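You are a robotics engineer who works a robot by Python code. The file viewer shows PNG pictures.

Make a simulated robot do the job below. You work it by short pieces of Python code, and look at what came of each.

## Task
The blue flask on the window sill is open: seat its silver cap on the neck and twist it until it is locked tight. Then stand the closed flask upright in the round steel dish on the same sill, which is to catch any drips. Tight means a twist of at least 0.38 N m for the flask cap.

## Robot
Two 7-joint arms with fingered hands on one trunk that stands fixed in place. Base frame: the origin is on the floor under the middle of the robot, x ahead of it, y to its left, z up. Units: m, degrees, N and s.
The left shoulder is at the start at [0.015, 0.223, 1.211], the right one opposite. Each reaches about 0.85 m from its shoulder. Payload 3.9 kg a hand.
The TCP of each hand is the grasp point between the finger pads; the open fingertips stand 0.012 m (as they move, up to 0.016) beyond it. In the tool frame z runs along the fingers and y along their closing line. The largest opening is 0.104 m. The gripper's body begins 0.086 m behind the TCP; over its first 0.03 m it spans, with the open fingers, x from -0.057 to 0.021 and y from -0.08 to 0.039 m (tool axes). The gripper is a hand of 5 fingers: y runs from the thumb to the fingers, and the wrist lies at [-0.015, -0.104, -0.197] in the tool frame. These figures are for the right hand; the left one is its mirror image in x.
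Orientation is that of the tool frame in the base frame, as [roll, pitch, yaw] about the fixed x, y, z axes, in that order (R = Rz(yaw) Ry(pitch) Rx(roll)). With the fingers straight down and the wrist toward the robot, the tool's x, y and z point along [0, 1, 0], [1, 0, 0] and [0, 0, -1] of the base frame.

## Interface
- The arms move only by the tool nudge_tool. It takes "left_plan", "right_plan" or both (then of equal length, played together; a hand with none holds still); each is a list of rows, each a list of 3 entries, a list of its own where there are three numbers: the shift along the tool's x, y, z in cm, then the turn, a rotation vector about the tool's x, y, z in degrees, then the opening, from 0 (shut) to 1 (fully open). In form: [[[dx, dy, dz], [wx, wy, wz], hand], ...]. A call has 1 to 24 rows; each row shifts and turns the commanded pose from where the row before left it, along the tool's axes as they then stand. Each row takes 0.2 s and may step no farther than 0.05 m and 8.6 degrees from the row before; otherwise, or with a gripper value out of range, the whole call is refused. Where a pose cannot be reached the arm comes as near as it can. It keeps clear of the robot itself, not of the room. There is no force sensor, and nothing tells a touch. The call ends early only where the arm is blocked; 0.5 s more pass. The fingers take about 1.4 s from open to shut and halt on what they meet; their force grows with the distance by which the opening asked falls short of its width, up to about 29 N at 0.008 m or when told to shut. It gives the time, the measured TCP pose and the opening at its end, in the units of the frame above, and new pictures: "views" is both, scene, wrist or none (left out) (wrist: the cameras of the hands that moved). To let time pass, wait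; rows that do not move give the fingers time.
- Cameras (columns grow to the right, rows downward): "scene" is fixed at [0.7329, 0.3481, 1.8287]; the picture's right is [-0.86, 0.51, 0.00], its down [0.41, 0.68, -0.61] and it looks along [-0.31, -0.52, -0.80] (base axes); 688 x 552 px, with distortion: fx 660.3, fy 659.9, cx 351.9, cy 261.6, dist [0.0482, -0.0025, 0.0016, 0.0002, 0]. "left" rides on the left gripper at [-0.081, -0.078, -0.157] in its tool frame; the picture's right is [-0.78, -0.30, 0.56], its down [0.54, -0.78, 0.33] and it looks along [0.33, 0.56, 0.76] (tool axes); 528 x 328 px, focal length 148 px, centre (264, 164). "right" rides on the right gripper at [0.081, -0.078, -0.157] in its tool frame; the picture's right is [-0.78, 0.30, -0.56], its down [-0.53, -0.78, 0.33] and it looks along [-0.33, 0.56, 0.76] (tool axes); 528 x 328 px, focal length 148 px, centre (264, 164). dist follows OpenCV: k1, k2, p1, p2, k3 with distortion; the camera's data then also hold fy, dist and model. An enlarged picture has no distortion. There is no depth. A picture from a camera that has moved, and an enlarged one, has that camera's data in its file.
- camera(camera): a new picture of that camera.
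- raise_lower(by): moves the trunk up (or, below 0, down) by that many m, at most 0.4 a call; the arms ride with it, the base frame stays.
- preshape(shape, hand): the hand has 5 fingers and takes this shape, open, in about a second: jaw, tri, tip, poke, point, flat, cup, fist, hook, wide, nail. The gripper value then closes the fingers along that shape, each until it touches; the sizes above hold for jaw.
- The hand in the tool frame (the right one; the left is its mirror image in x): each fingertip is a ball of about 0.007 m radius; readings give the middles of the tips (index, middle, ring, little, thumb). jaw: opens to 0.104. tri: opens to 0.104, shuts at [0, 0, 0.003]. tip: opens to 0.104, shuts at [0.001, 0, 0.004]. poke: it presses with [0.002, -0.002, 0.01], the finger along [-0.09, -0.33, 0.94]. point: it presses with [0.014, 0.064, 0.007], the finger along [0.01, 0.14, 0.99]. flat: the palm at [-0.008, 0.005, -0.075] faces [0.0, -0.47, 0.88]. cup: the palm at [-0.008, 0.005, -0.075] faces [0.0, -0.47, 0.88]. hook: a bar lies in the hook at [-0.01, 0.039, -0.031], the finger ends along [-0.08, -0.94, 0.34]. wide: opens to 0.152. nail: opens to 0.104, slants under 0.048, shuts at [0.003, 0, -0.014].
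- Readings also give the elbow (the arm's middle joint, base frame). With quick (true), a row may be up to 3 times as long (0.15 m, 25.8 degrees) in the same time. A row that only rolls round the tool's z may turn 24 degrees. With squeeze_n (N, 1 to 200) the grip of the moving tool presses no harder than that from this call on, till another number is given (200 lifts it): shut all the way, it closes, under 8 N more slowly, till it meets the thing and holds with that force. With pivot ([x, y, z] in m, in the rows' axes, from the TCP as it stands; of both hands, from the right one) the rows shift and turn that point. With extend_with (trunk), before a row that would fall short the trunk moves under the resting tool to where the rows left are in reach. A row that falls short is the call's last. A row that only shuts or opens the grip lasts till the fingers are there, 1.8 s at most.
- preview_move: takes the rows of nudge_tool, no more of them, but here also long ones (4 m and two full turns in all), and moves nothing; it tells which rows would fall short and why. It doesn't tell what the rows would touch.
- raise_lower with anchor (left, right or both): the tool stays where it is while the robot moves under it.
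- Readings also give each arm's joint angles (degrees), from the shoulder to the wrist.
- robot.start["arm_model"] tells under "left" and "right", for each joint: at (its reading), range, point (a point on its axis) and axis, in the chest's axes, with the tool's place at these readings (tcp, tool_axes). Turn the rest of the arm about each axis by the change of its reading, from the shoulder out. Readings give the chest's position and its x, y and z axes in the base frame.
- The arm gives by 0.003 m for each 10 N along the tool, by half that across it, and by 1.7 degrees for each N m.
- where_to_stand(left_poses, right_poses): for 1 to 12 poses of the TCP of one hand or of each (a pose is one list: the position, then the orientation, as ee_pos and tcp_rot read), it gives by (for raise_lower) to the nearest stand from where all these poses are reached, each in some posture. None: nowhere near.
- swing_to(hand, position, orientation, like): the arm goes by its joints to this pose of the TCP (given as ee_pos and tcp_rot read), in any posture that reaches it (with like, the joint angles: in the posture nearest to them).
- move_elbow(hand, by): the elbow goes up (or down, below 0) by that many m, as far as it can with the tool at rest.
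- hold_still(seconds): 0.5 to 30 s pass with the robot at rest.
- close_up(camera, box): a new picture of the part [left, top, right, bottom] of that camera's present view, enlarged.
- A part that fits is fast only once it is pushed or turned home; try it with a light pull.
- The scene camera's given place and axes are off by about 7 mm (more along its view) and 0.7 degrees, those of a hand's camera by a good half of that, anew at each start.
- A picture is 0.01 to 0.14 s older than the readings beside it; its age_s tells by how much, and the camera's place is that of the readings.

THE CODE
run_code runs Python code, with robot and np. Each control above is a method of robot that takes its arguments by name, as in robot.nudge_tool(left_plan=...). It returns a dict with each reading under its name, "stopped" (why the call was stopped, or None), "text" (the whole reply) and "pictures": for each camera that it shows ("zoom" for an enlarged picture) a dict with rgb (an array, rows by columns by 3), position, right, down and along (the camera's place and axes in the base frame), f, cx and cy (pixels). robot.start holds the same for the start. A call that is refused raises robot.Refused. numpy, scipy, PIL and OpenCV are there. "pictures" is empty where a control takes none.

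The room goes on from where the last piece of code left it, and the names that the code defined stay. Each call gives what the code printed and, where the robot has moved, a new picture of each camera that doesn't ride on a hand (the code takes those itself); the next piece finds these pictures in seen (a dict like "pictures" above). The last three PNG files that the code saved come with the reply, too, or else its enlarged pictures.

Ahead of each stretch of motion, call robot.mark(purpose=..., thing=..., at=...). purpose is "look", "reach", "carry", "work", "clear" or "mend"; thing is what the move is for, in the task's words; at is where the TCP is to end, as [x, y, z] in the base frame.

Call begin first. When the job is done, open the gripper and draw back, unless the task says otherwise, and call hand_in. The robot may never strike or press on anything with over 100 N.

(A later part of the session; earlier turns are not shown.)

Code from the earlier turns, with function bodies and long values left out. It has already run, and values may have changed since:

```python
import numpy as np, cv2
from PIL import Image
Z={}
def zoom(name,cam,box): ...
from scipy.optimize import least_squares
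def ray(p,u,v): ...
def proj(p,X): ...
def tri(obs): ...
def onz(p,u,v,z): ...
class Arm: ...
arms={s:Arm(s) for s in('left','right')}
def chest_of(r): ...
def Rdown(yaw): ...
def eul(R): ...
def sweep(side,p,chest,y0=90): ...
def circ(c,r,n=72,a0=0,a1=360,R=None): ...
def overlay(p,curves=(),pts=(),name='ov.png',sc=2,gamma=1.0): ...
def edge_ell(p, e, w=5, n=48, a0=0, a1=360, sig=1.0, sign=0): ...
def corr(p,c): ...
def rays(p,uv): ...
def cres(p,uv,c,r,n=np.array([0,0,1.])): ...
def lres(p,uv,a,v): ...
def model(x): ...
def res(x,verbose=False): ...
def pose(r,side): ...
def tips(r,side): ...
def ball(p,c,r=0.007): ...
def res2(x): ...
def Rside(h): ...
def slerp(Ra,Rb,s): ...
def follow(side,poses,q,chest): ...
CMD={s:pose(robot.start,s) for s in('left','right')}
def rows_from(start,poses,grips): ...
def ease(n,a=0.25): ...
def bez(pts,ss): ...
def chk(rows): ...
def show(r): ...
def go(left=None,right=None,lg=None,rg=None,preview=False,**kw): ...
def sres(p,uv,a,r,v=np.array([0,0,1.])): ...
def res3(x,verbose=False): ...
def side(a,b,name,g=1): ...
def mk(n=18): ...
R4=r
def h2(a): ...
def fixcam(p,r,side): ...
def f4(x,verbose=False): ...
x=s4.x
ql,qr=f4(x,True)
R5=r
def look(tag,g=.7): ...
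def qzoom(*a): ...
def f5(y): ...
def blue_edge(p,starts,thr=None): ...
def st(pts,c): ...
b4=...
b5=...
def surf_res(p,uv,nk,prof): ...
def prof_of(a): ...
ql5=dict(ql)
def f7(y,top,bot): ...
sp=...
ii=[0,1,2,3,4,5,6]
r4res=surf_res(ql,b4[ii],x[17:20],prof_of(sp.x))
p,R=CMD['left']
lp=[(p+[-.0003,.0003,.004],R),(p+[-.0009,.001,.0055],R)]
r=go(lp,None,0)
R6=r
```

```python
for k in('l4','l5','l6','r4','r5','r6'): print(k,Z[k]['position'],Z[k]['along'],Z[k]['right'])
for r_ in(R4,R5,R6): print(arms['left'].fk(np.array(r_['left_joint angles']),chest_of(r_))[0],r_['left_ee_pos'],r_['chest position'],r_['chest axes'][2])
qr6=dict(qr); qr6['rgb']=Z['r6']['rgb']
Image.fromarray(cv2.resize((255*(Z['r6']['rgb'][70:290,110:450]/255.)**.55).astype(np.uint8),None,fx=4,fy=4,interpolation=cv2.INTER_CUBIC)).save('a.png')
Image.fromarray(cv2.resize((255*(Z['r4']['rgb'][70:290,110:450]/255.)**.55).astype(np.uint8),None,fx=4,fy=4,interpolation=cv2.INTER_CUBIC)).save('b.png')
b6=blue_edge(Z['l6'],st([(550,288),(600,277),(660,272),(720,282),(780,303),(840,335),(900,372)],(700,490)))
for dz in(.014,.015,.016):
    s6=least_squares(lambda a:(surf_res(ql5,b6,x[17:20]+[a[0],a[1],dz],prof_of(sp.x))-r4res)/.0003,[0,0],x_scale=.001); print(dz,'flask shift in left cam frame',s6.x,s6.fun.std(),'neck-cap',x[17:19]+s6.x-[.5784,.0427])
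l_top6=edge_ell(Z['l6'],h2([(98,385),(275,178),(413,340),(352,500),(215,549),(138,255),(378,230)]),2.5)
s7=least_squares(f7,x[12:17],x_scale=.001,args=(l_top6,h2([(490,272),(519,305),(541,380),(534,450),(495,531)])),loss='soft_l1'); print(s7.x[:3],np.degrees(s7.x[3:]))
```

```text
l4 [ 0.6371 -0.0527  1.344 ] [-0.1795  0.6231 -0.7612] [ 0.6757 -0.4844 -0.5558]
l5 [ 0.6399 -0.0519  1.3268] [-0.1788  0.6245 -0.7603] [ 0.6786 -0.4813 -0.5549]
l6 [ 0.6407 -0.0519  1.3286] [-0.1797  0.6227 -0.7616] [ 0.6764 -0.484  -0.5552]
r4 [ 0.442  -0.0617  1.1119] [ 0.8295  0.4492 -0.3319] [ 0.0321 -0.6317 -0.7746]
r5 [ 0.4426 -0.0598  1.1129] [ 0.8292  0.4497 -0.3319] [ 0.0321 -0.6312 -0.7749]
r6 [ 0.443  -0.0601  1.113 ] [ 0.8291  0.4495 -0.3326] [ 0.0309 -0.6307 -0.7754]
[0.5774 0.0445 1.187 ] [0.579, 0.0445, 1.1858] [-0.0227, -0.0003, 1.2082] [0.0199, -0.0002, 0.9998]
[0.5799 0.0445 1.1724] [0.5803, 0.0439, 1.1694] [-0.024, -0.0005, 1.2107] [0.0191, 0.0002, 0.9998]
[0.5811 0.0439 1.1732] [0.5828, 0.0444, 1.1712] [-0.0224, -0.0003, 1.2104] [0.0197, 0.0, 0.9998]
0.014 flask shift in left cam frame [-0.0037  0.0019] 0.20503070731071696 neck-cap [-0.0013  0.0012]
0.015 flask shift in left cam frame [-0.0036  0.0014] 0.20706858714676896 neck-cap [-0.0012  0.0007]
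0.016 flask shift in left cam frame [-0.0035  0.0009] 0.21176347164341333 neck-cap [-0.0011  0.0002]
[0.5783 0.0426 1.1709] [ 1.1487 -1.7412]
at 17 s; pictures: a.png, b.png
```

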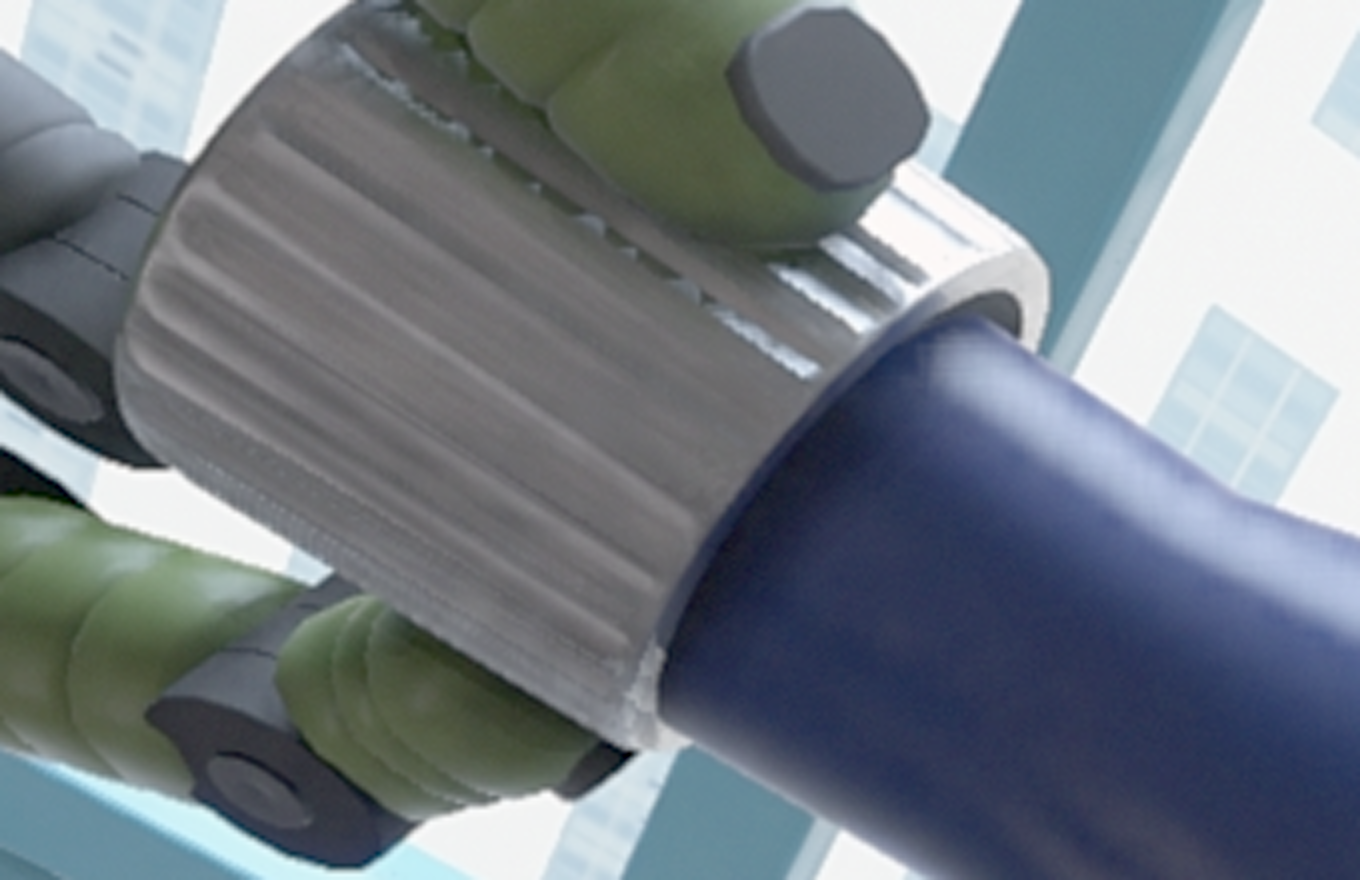

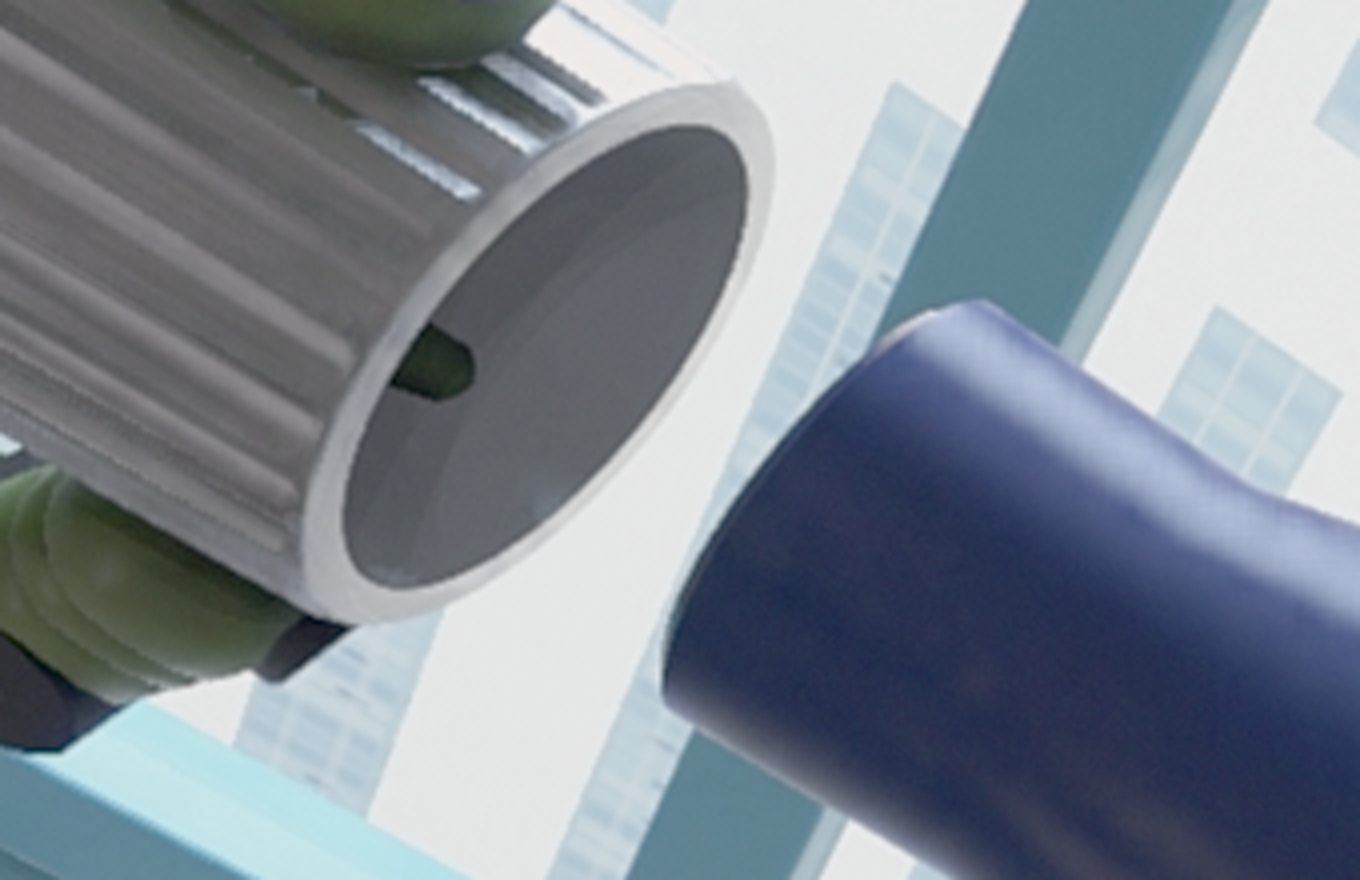

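```python
p,R=CMD['left']
robot.mark(purpose='mend',thing='silver cap, centred on the neck',at=[float(a) for a in p+[-.001,.0008,.0015]])
lp=[(p+[-.001,.0008,.0015],R),(p+[-.001,.0008,.0015],R)]
r=go(lp,None,0); R7=r
look('7'); qzoom('r7','right',[95,78,215,160])
Image.fromarray(cv2.resize((255*(Z['r7']['rgb'][70:290,110:450]/255.)**.55).astype(np.uint8),None,fx=4,fy=4,interpolation=cv2.INTER_CUBIC)).save('b.png')
b7=blue_edge(Z['l7'],st([(550,288),(600,277),(660,272),(720,282),(780,303),(840,335),(900,372)],(700,490)))
for dz in(.013,.014,.015,.016):
    s6=least_squares(lambda a:(surf_res(ql5,b7,x[17:20]+[a[0],a[1],dz],prof_of(sp.x))-r4res)/.0003,[0,0],x_scale=.001); print(dz,'flask shift in left cam frame',s6.x,s6.fun.std(),'neck-cap',x[17:19]+s6.x-[.5784,.0427])
print(Z['l7']['position'])
```

```text
{'left_plan': (np.float64(0.2), np.float64(0.0), 2)}
stopped None t 17.7
left [0.5802, 0.0445, 1.1725] [-180.0, 0.1, 165.2] w 0.0261 err mm [ 2.  -2.1 -1.5] deg [-0.03 -0.1   0.2 ] q [112.3, -9.6, -101.8, 36.7, 80.0, -114.5, 110.9]
right [0.5814, 0.0476, 1.0313] [96.1, -89.9, 148.5] w 0.0565 err mm [ 1.7 -1.   1.7] deg [-0.05 -0.09 -0.4 ] q [20.2, -4.1, -21.0, 95.9, -164.7, 25.5, -100.8]
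0.013 flask shift in left cam frame [-0.0009  0.    ] 0.2532866090550301 neck-cap [ 0.0014 -0.0007]
0.014 flask shift in left cam frame [-0.0008 -0.0005] 0.26716659195705345 neck-cap [ 0.0015 -0.0012]
0.015 flask shift in left cam frame [-0.0007 -0.0009] 0.2819822821091129 neck-cap [ 0.0016 -0.0016]
0.016 flask shift in left cam frame [-0.0006 -0.0014] 0.29811297027461764 neck-cap [ 0.0018 -0.0021]
[ 0.6387 -0.0491  1.329 ]
at 18 s; pictures: scene, a.png, r7.png, b.png
```

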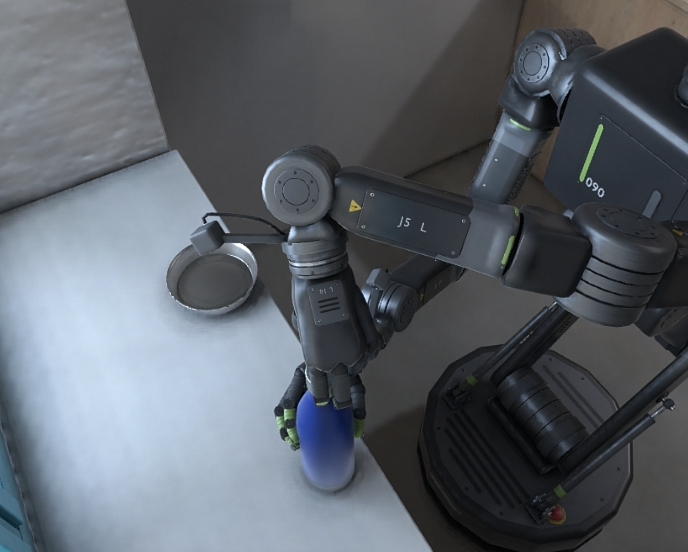

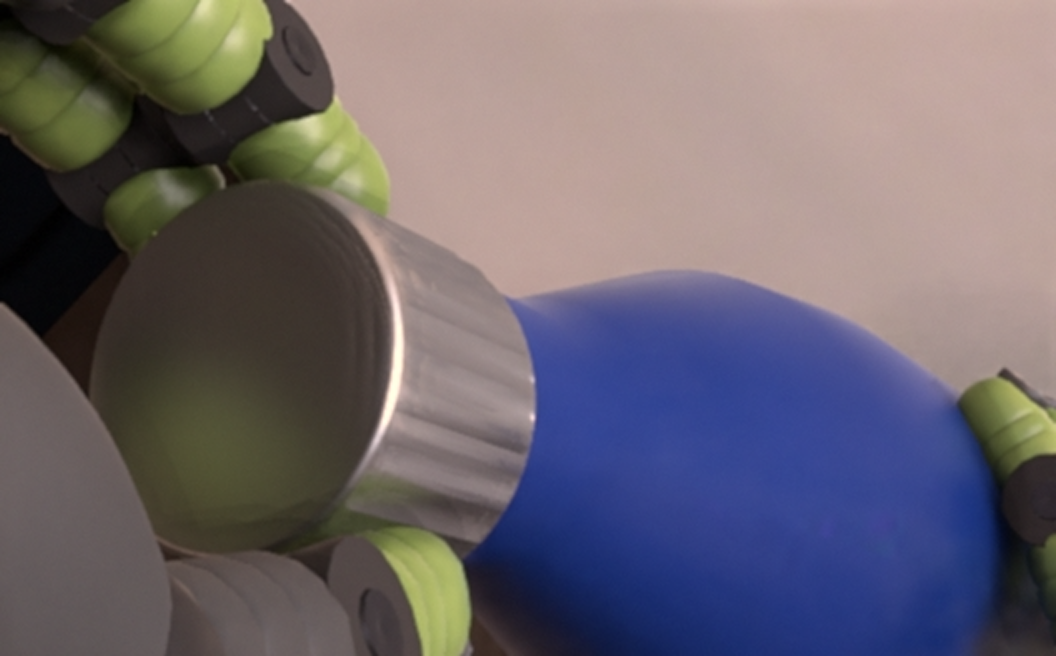

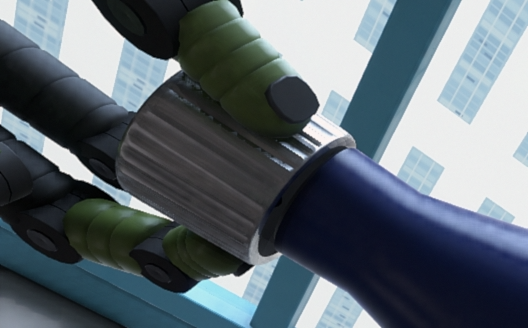

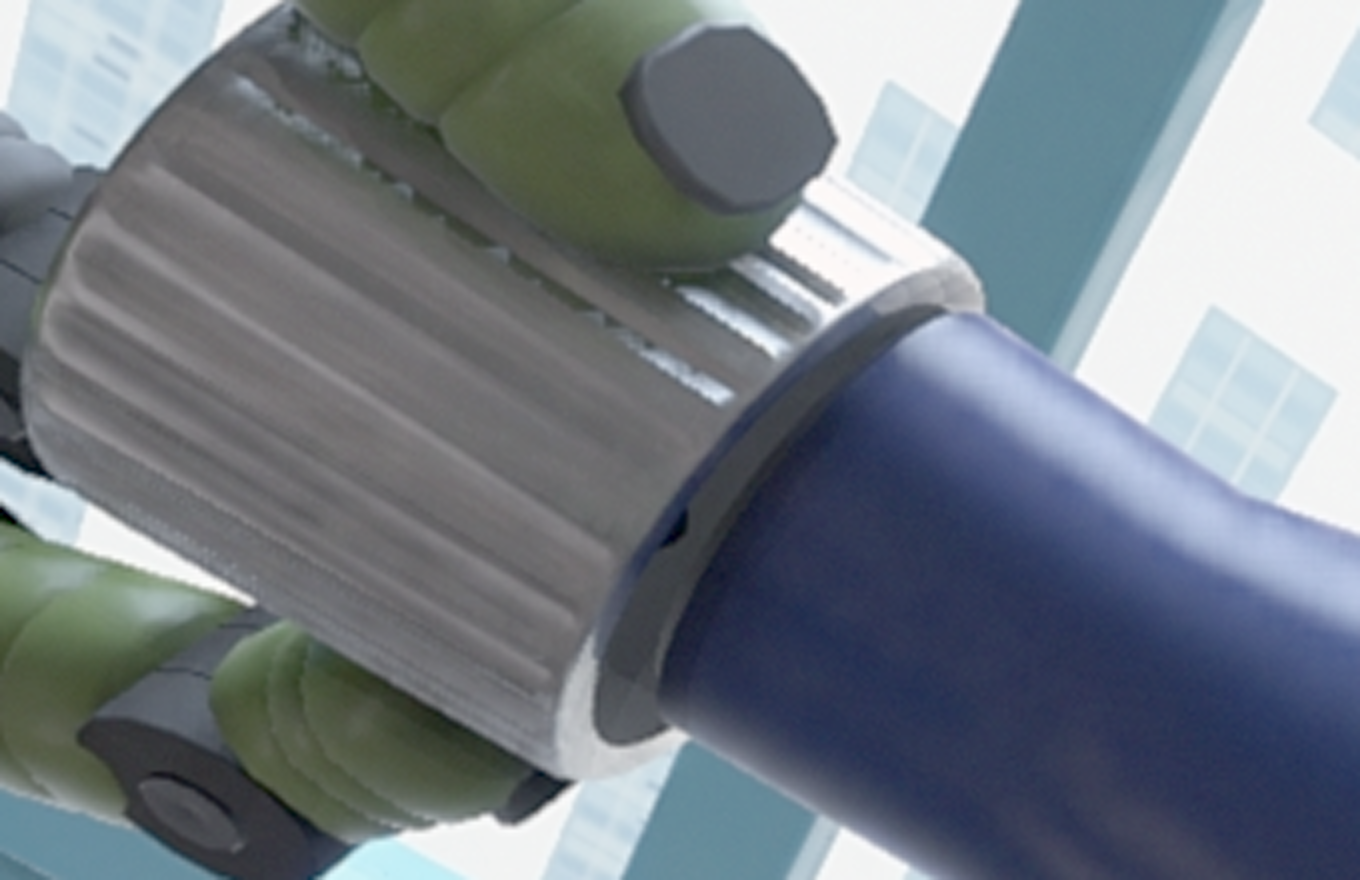

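```python
def c4(a): return (np.array(a,float)+.5)/4-.5+[110,70]
bo=c4([(556,735),(575,778),(620,770),(985,305),(978,270),(955,256),(900,280),(800,350),(700,450),(610,590),(570,670)])
bi=c4([(594,710),(615,745),(660,733),(600,660),(640,570),(720,460),(820,365),(900,313),(940,306)])
tp=c4([(285,8),(200,80),(110,170),(55,265),(22,375),(35,445)]); cs_=c4([(80,500),(250,605),(540,765),(840,180),(930,240)])
ns=c4([(1010,335),(1200,470),(690,735),(860,845)]); nt=c4([(660,690),(670,640),(720,545),(800,440),(880,365),(955,313)])
l_top7=edge_ell(Z['l7'],h2([(92,385),(272,181),(403,340),(345,498),(210,552),(134,258),(370,232)]),2.5)
l_bot7=h2([(484,272),(513,305),(535,390),(528,450),(490,530),(465,556)])
def f8(y,verbose=False):
    cb=y[:3]; n_=np.array([y[3],y[4],1.]);n_/=np.linalg.norm(n_); nk=y[5:8]; t=y[8:11]   # t: left camera's shift since picture 4
    parts=dict(bo=cres(qr,bo,cb,.0193,n_),bi=cres(qr,bi,cb,.0165,n_),tp=cres(qr,tp,cb+.0269*n_,.0191,n_),cs=sres(qr,cs_,cb,.0195,n_),
      ns=sres(qr,ns,nk,.0156),nt=cres(qr,nt,nk,.0153),
      lt=cres(ql,l_top7,cb-t+.0269*n_,.0191,n_)/3,lb=cres(ql,l_bot7,cb-t,.0193,n_),lf=surf_res(ql,b7,nk-t,prof_of(sp.x))-r4res,
      pz=np.array([cb[2]-t[2]-1.1709,nk[2]-x[19]]),pn=(nk[:2]-x[17:19])/3)
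    if verbose:
        for k,a in parts.items(): print(k,np.round(a.mean()*1000,2),np.round(a.std()*1000,2))
    return np.concatenate(list(parts.values()))/.0002
s8=least_squares(f8,np.r_[.579,.043,1.157,0,0,x[17:20],0,0,-.013],x_scale=.001,loss='soft_l1'); y=s8.x; f8(y,True)
print('cap',y[:3],'tilt',np.degrees(y[3:5]),'neck',y[5:8],'t',y[8:],'neck-cap',y[5:8]-y[:3])
```

```text
bo 0.05 0.22
bi -0.06 0.12
tp 0.01 0.13
cs 0.02 0.16
ns 0.06 0.28
nt -0.02 0.14
lt 0.0 0.1
lb 0.04 0.12
lf -0.0 0.08
pz -0.12 0.16
pn 0.14 0.19
cap [0.5785 0.0436 1.157 ] tilt [ 0.176  -0.4003] neck [0.5806 0.043  1.1554] t [ 0.0008  0.0012 -0.014 ] neck-cap [ 0.0021 -0.0006 -0.0016]
at 18 s; pictures: none, as the robot has not moved
```

```python
p,R=CMD['left']; d=np.array([.0018,-.0005,-.0003])
robot.mark(purpose='mend',thing='silver cap, centred on the neck',at=[float(a) for a in p+d])
r=go([(p+d*.7,R),(p+d,R)],None,0); R8=r
def look2(tag,dzs=(.013,.014,.015)):
    look(tag); qzoom('r'+tag,'right',[95,78,215,160])
    Image.fromarray(cv2.resize((255*(Z['r'+tag]['rgb'][70:290,110:450]/255.)**.55).astype(np.uint8),None,fx=4,fy=4,interpolation=cv2.INTER_CUBIC)).save('b.png')
    b=blue_edge(Z['l'+tag],st([(550,288),(600,277),(660,272),(720,282),(780,303),(840,335),(900,372)],(700,490)))
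    for dz in dzs:
        s6=least_squares(lambda a:(surf_res(ql5,b,x[17:20]+[a[0],a[1],dz],prof_of(sp.x))-r4res)/.0003,[0,0],x_scale=.001); print(dz,'flask shift in left cam frame',s6.x,round(s6.fun.std(),2))
    return b
b8=look2('8')
```

```text
{'left_plan': (np.float64(0.13), np.float64(0.0), 2)}
stopped None t 18.6
left [0.5823, 0.0436, 1.1718] [-180.0, 0.1, 165.2] w 0.0261 err mm [ 2.3 -2.5 -1.9] deg [-0.03 -0.1   0.2 ] q [112.1, -10.4, -102.0, 34.8, 79.7, -114.3, 110.0]
right [0.5814, 0.0476, 1.0313] [-101.4, -89.9, -13.9] w 0.0563 err mm [ 1.7 -1.   1.7] deg [ 0.02  0.1  -0.3 ] q [20.2, -4.2, -20.9, 95.9, -164.7, 25.5, -100.8]
0.013 flask shift in left cam frame [-0.0033  0.0015] 0.23
0.014 flask shift in left cam frame [-0.0031  0.001 ] 0.23
0.015 flask shift in left cam frame [-0.003   0.0005] 0.23
at 19 s; pictures: scene, a.png, r8.png, b.png
```

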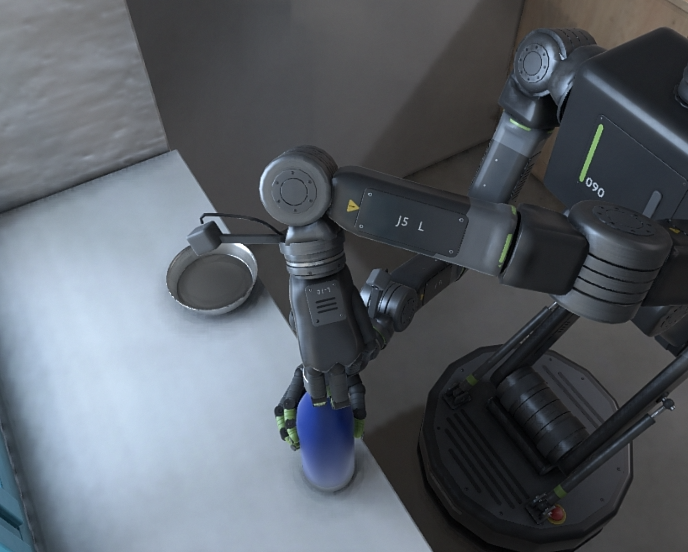

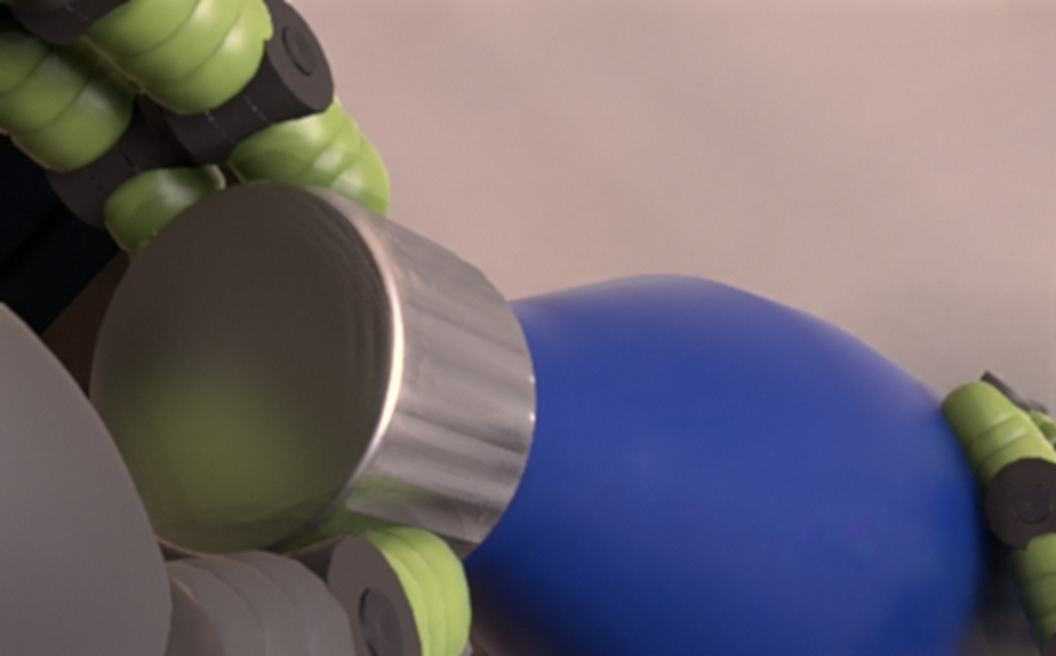

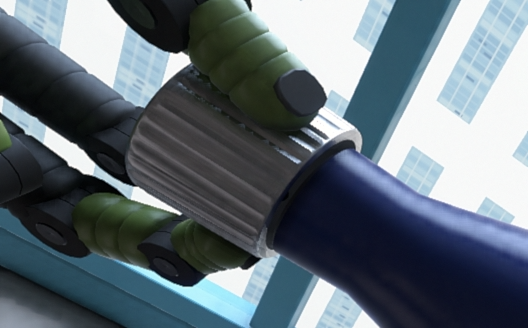

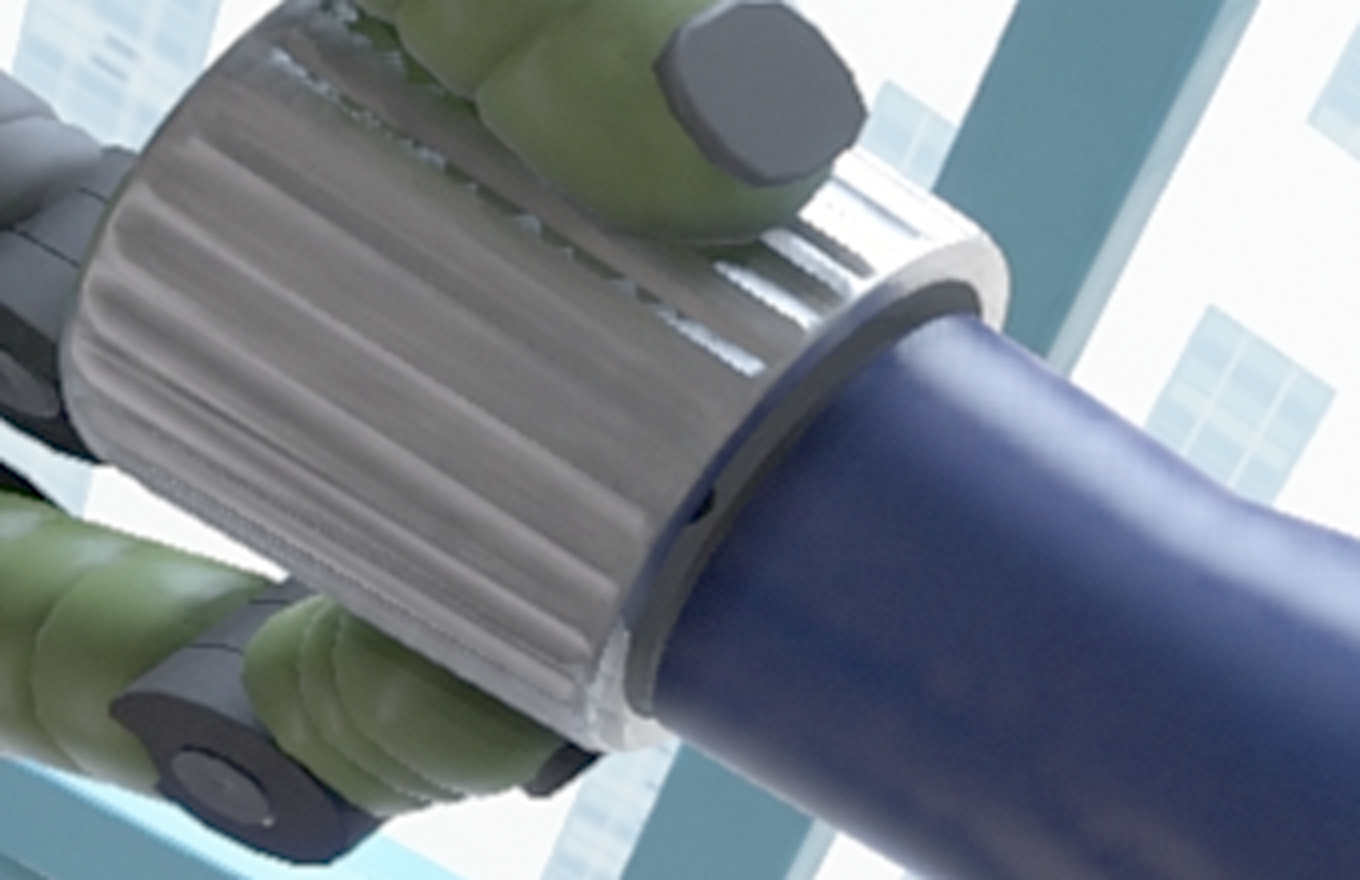

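```python
bo=c4([(586,705),(603,749),(650,745),(1010,280),(1002,245),(980,231),(925,254),(825,325),(727,425),(640,562),(600,645)])
bi=c4([(623,680),(645,715),(629,632),(668,543),(748,432),(848,337),(927,286),(962,282),(978,305)])
tp=c4([(290,5),(215,65),(135,165),(88,255),(59,360),(72,428)]); cs_=c4([(120,478),(280,580),(570,738),(865,152),(960,215)])
ns=c4([(1010,337),(1200,472),(690,740),(860,848)]); nt=c4([(656,692),(666,642),(717,547),(797,442),(877,367),(955,315)])
b7=b8
s8=least_squares(f8,np.r_[.580,.043,1.157,0,0,x[17:20],0,0,-.013],x_scale=.001,loss='soft_l1'); y=s8.x; f8(y,True)
print('cap',y[:3],'tilt',np.degrees(y[3:5]),'neck',y[5:8],'t',y[8:],'neck-cap',y[5:8]-y[:3])
```

```text
bo 0.07 0.18
bi -0.09 0.12
tp 0.01 0.13
cs 0.16 0.2
ns 0.08 0.23
nt -0.03 0.13
lt 0.01 0.1
lb 0.05 0.12
lf -0.0 0.07
pz -0.14 0.17
pn 0.06 0.25
cap [0.5803 0.0422 1.1569] tilt [ 0.1165 -0.2775] neck [0.5802 0.0429 1.1554] t [ 0.0026 -0.0002 -0.0141] neck-cap [-0.0001  0.0007 -0.0015]
at 19 s; pictures: none, as the robot has not moved
```

```python
p,R=CMD['left']; d=np.array([-.0003,.0006,0])
robot.mark(purpose='carry',thing='silver cap onto the neck',at=[float(a) for a in p+d+[0,0,-.006]])
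r=go([(p+d+[0,0,-k],R) for k in(.0005,.0018,.0035,.006)],None,0); R9=r
b9=look2('9',(.016,.018,.02))
```

```text
{'left_plan': (np.float64(0.25), np.float64(0.0), 4)}
stopped None t 19.8
left [0.5805, 0.0447, 1.1705] [179.8, 0.3, 165.2] w 0.0262 err mm [ 0.8 -2.   2.8] deg [ 0.12 -0.34  0.2 ] q [111.9, -9.6, -101.7, 36.7, 79.6, -114.3, 111.2]
right [0.5812, 0.0481, 1.0311] [175.4, -89.9, 69.3] w 0.0563 err mm [ 1.5 -0.5  1.5] deg [-0.09  0.04 -0.3 ] q [20.3, -4.2, -21.0, 95.7, -164.8, 25.5, -100.8]
0.016 flask shift in left cam frame [-0.0019  0.001 ] 0.35
0.018 flask shift in left cam frame [-0.0017  0.0001] 0.36
0.02 flask shift in left cam frame [-0.0015 -0.0009] 0.37
at 20 s; pictures: scene, a.png, r9.png, b.png
```

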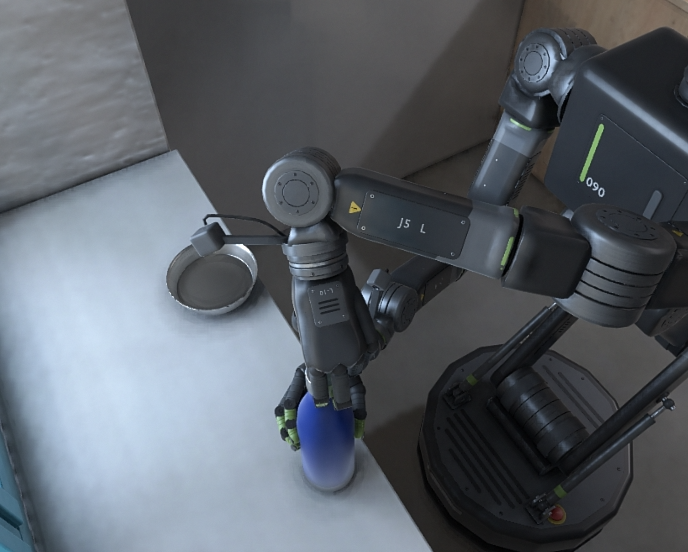

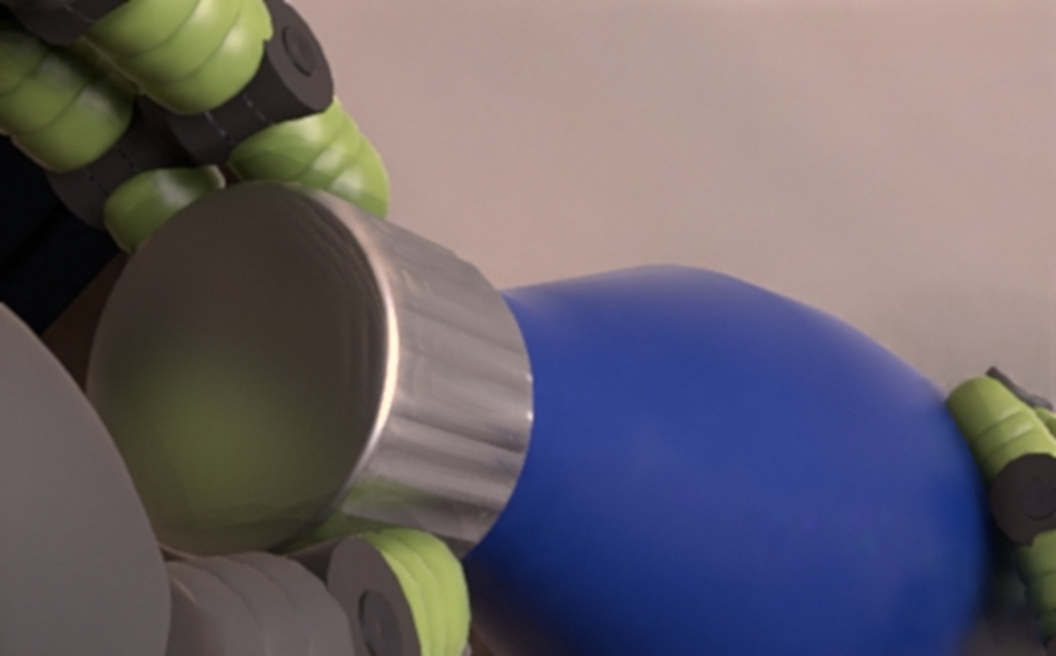

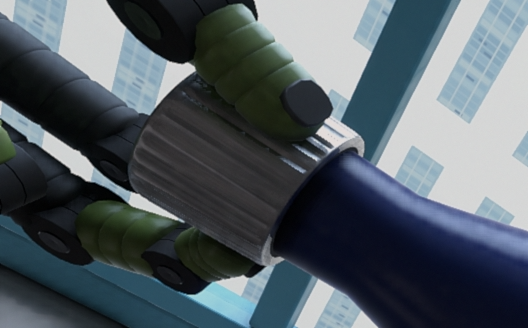

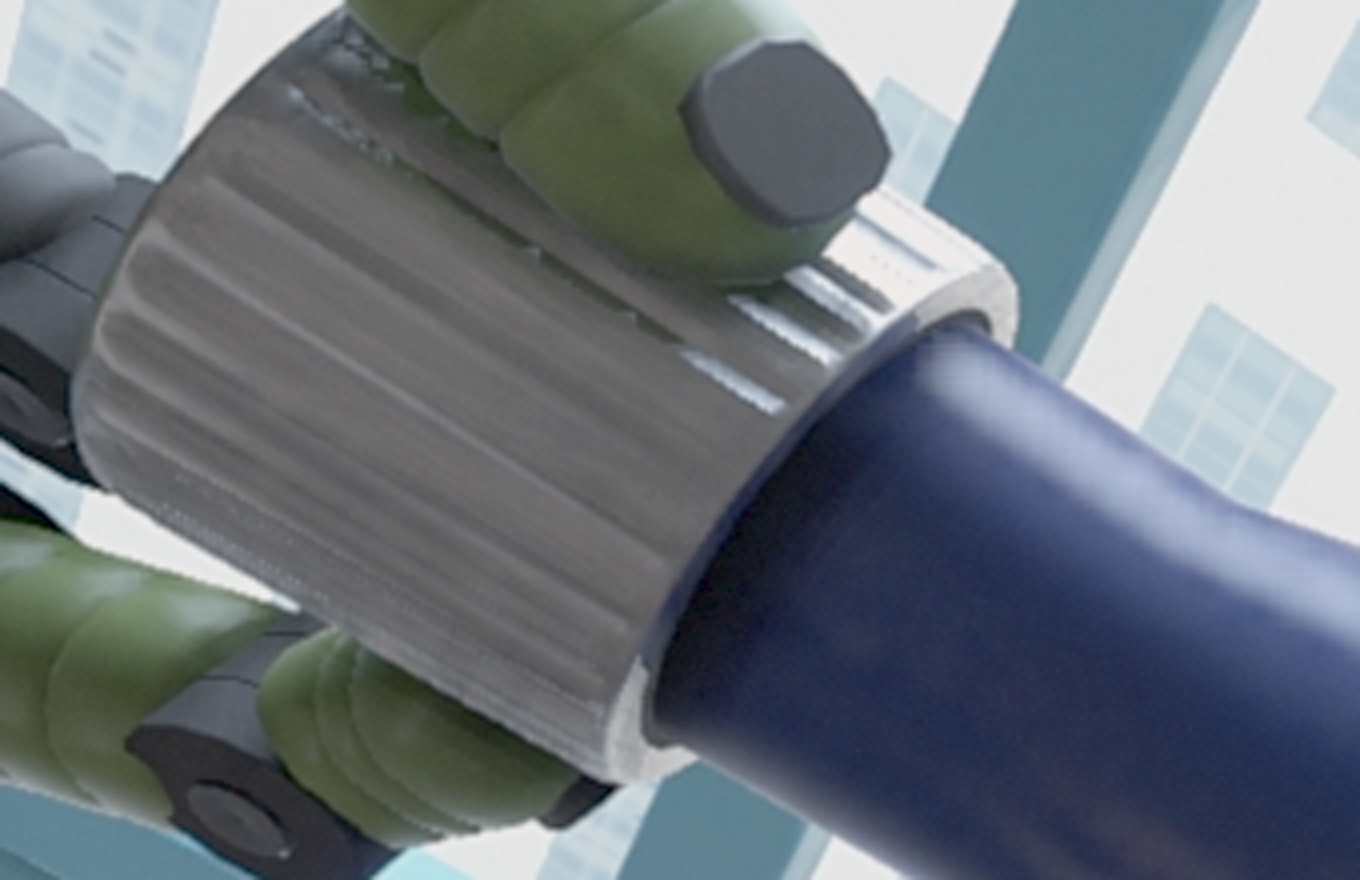

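```python
bo=c4([(604,735),(618,781),(665,775),(1018,305),(1010,274),(990,260),(935,287),(835,365),(740,465),(655,600),(617,680)])
bi=c4([(643,715),(660,745),(648,665),(688,577),(765,470),(862,374),(940,320),(975,311),(990,330)])
tp=c4([(335,12),(240,92),(155,195),(103,290),(72,395),(85,460)]); cs_=c4([(135,508),(295,610),(585,770),(880,185),(970,243)])
ns=c4([(1010,348),(1200,481),(700,757),(860,858)])
l_top7=edge_ell(Z['l9'],h2([(88,385),(270,182),(398,340),(343,498),(208,554),(131,258),(368,232)]),2.5)
l_bot7=h2([(483,272),(511,305),(533,390),(526,450),(490,530),(465,557)])
b7=b9
def f9(y,verbose=False):
    cb=y[:3]; n_=np.array([y[3],y[4],1.]);n_/=np.linalg.norm(n_); nk=y[5:8]; t=y[8:11]
    parts=dict(bo=cres(qr,bo,cb,.0193,n_),bi=cres(qr,bi,cb,.0165,n_),tp=cres(qr,tp,cb+.0269*n_,.0191,n_),cs=sres(qr,cs_,cb,.0195,n_),
      ns=sres(qr,ns,nk,.0156),
      lt=cres(ql,l_top7,cb-t+.0269*n_,.0191,n_)/3,lb=cres(ql,l_bot7,cb-t,.0193,n_),lf=surf_res(ql,b7,nk-t,prof_of(sp.x))-r4res,
      pz=np.array([cb[2]-t[2]-1.1709,nk[2]-1.1554]),pn=(nk[:2]-x[17:19])/5)
    if verbose:
        for k,a in parts.items(): print(k,np.round(a.mean()*1000,2),np.round(a.std()*1000,2))
    return np.concatenate(list(parts.values()))/.0002
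s8=least_squares(f9,np.r_[.580,.043,1.155,0,0,x[17:20],0,0,-.016],x_scale=.001,loss='soft_l1'); y=s8.x; f9(y,True)
print('cap',y[:3],'tilt',np.degrees(y[3:5]),'neck',y[5:8],'t',y[8:],'neck-cap',y[5:8]-y[:3])
qzoom('s9','scene',[295,365,370,425]); overlay(Z['s9'],name='a.png',gamma=.7,sc=1)
qzoom('s9b','scene',[270,370,400,500]); Image.fromarray(side('s4','s9b',0,.8)).save('c.png')
```

```text
bo 0.06 0.15
bi -0.17 0.16
tp 0.03 0.07
cs 0.01 0.18
ns 0.11 0.2
lt 0.02 0.1
lb 0.11 0.2
lf 0.0 0.12
pz 0.04 0.07
pn 0.08 0.22
cap [0.5791 0.0426 1.1552] tilt [-0.5339 -0.4202] neck [0.5801 0.0435 1.1554] t [ 0.0014  0.0001 -0.0158] neck-cap [0.001  0.0009 0.0001]
at 20 s; pictures: a.png, s9b.png, c.png
```

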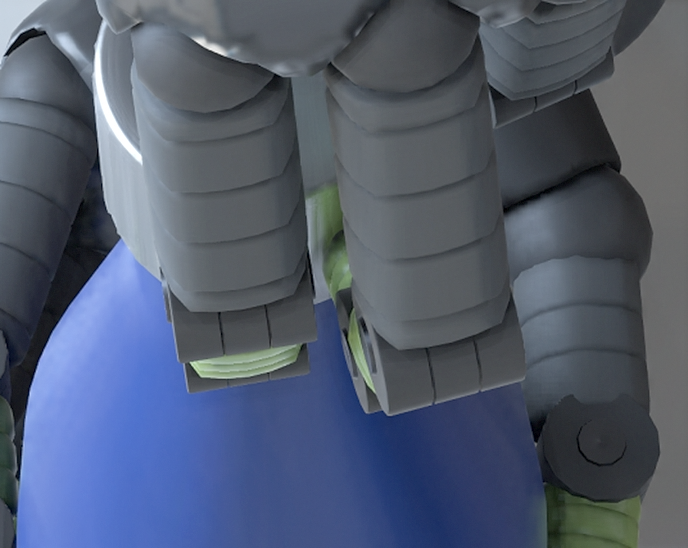

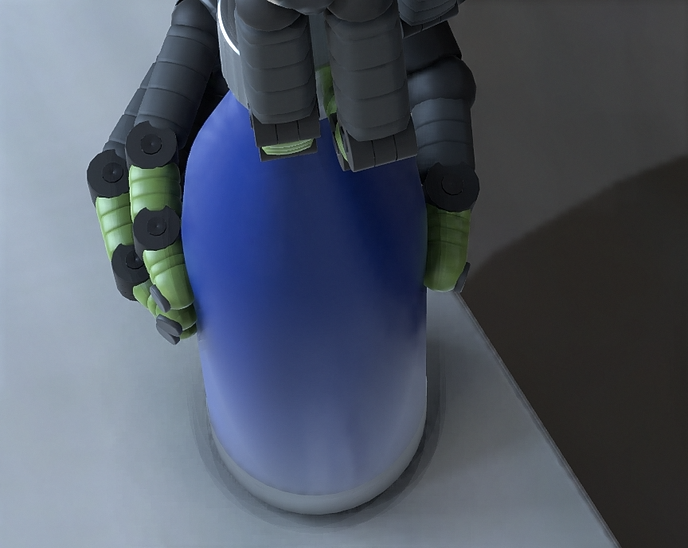

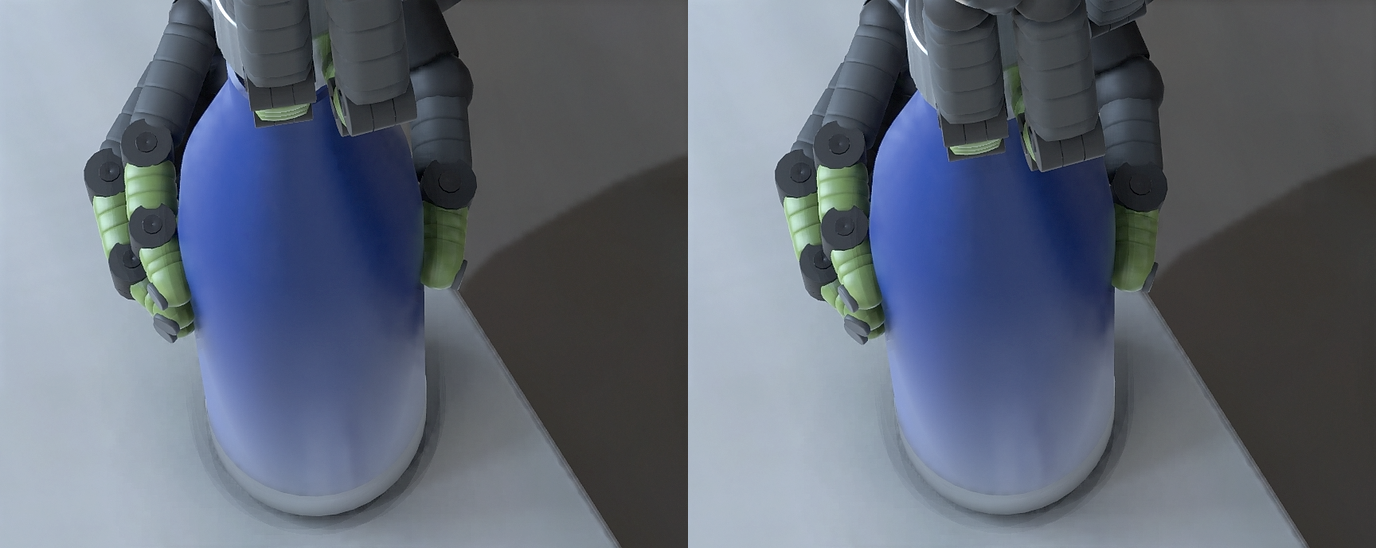

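```python
p,R=CMD['left']; d=np.array([.0015,.0011,0])
robot.mark(purpose='mend',thing='silver cap onto the neck',at=[float(a) for a in p+d+[0,0,.0005]])
r=go([(p+d*a+[0,0,k],R) for a,k in((.3,.002),(.7,.002),(1,.0015),(1,.0005))],None,0); R10=r
b10=look2('10',(.016,.018,.02))
```

```text
{'left_plan': (np.float64(0.21), np.float64(0.0), 4)}
stopped None t 20.9
left [0.5812, 0.0452, 1.167] [-180.0, 0.1, 165.2] w 0.0261 err mm [ 0.  -2.6 -1.2] deg [-0.03 -0.1   0.2 ] q [111.7, -9.3, -101.7, 37.0, 79.6, -114.2, 111.2]
right [0.5809, 0.0472, 1.0324] [-142.6, -89.9, 27.2] w 0.0563 err mm [ 1.2 -1.4  2.8] deg [-0.05  0.09 -0.4 ] q [20.2, -4.1, -20.9, 95.9, -164.8, 25.7, -100.8]
0.016 flask shift in left cam frame [-0.0032  0.0002] 0.3
0.018 flask shift in left cam frame [-0.0029 -0.0008] 0.28
0.02 flask shift in left cam frame [-0.0027 -0.0018] 0.27
at 21 s; pictures: scene, a.png, r10.png, b.png
```

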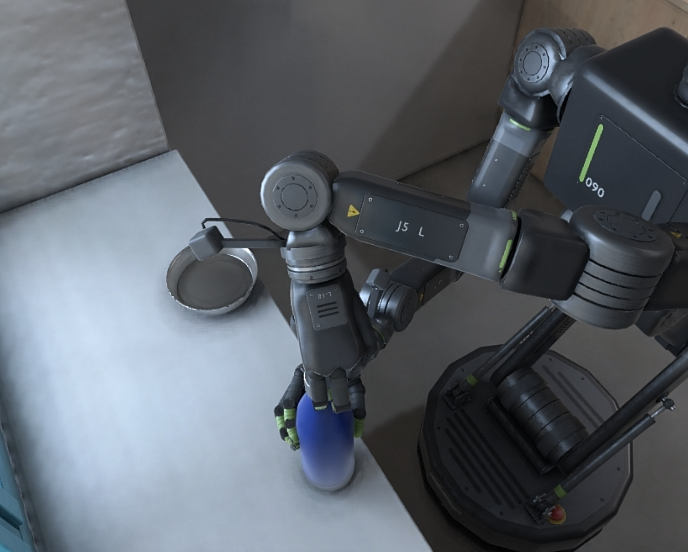

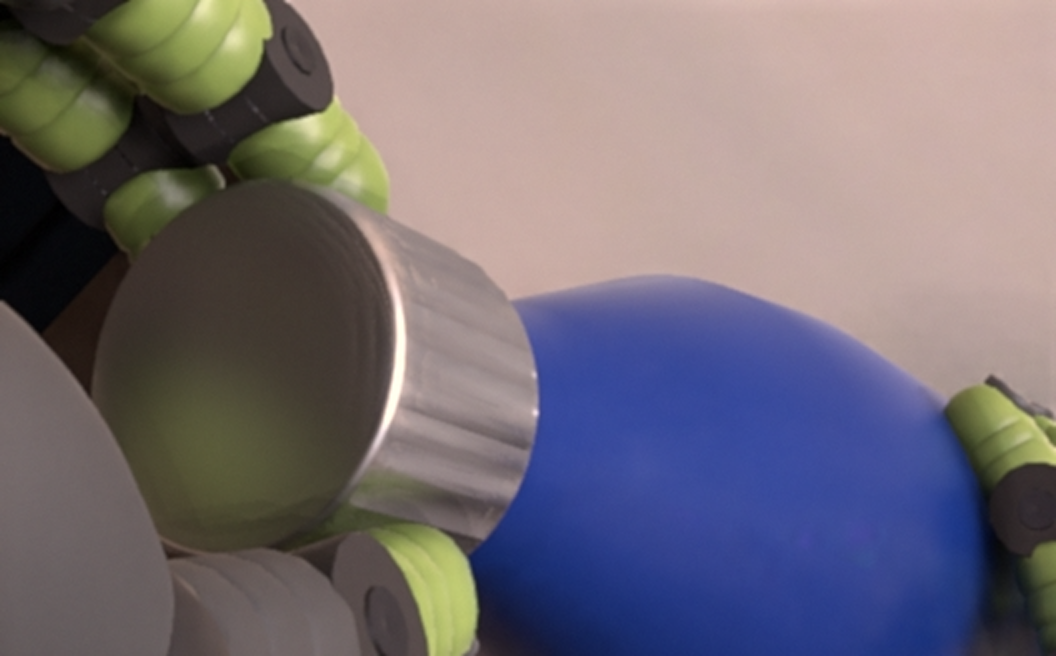

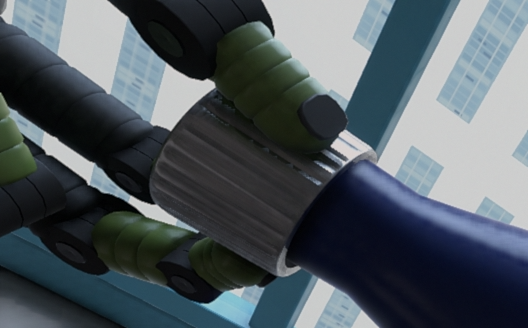

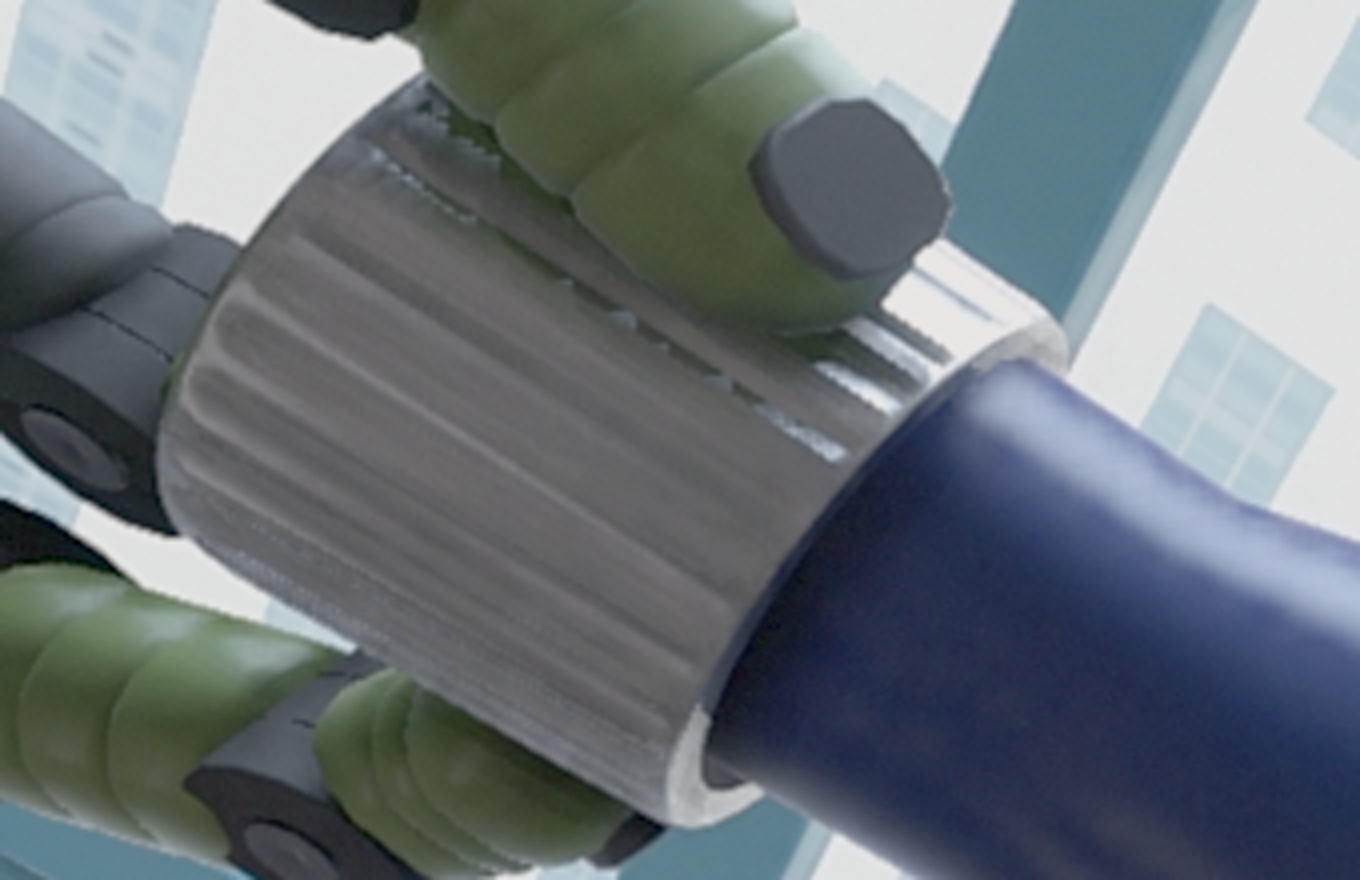

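```python
p,R=CMD['left']; d=np.array([0,-.0008,0])
robot.mark(purpose='carry',thing='silver cap onto the neck',at=[float(a) for a in p+d+[0,0,-.011]])
r=go([(p+d*a+[0,0,-k],R) for a,k in((.6,.003),(1,.006),(1,.009),(1,.011))],None,0); R11=r
look('11'); qzoom('r11','right',[95,78,215,160])
Image.fromarray(cv2.resize((255*(Z['r11']['rgb'][100:320,140:480]/255.)**.55).astype(np.uint8),None,fx=4,fy=4,interpolation=cv2.INTER_CUBIC)).save('b.png')
```

```text
{'left_plan': (np.float64(0.3), np.float64(0.0), 4)}
stopped None t 22.0
left [0.5806, 0.0464, 1.1627] [179.9, 0.4, 165.4] w 0.0262 err mm [-0.6 -0.6  5.5] deg [-0.01 -0.41  0.4 ] q [111.1, -8.9, -101.4, 38.0, 79.2, -113.9, 112.4]
right [0.5804, 0.0472, 1.0324] [175.4, -89.9, 69.3] w 0.0563 err mm [ 0.7 -1.4  2.8] deg [-0.09  0.04 -0.3 ] q [20.2, -4.1, -21.0, 95.7, -164.7, 25.5, -100.8]
at 22 s; pictures: scene, a.png, r11.png, b.png
```

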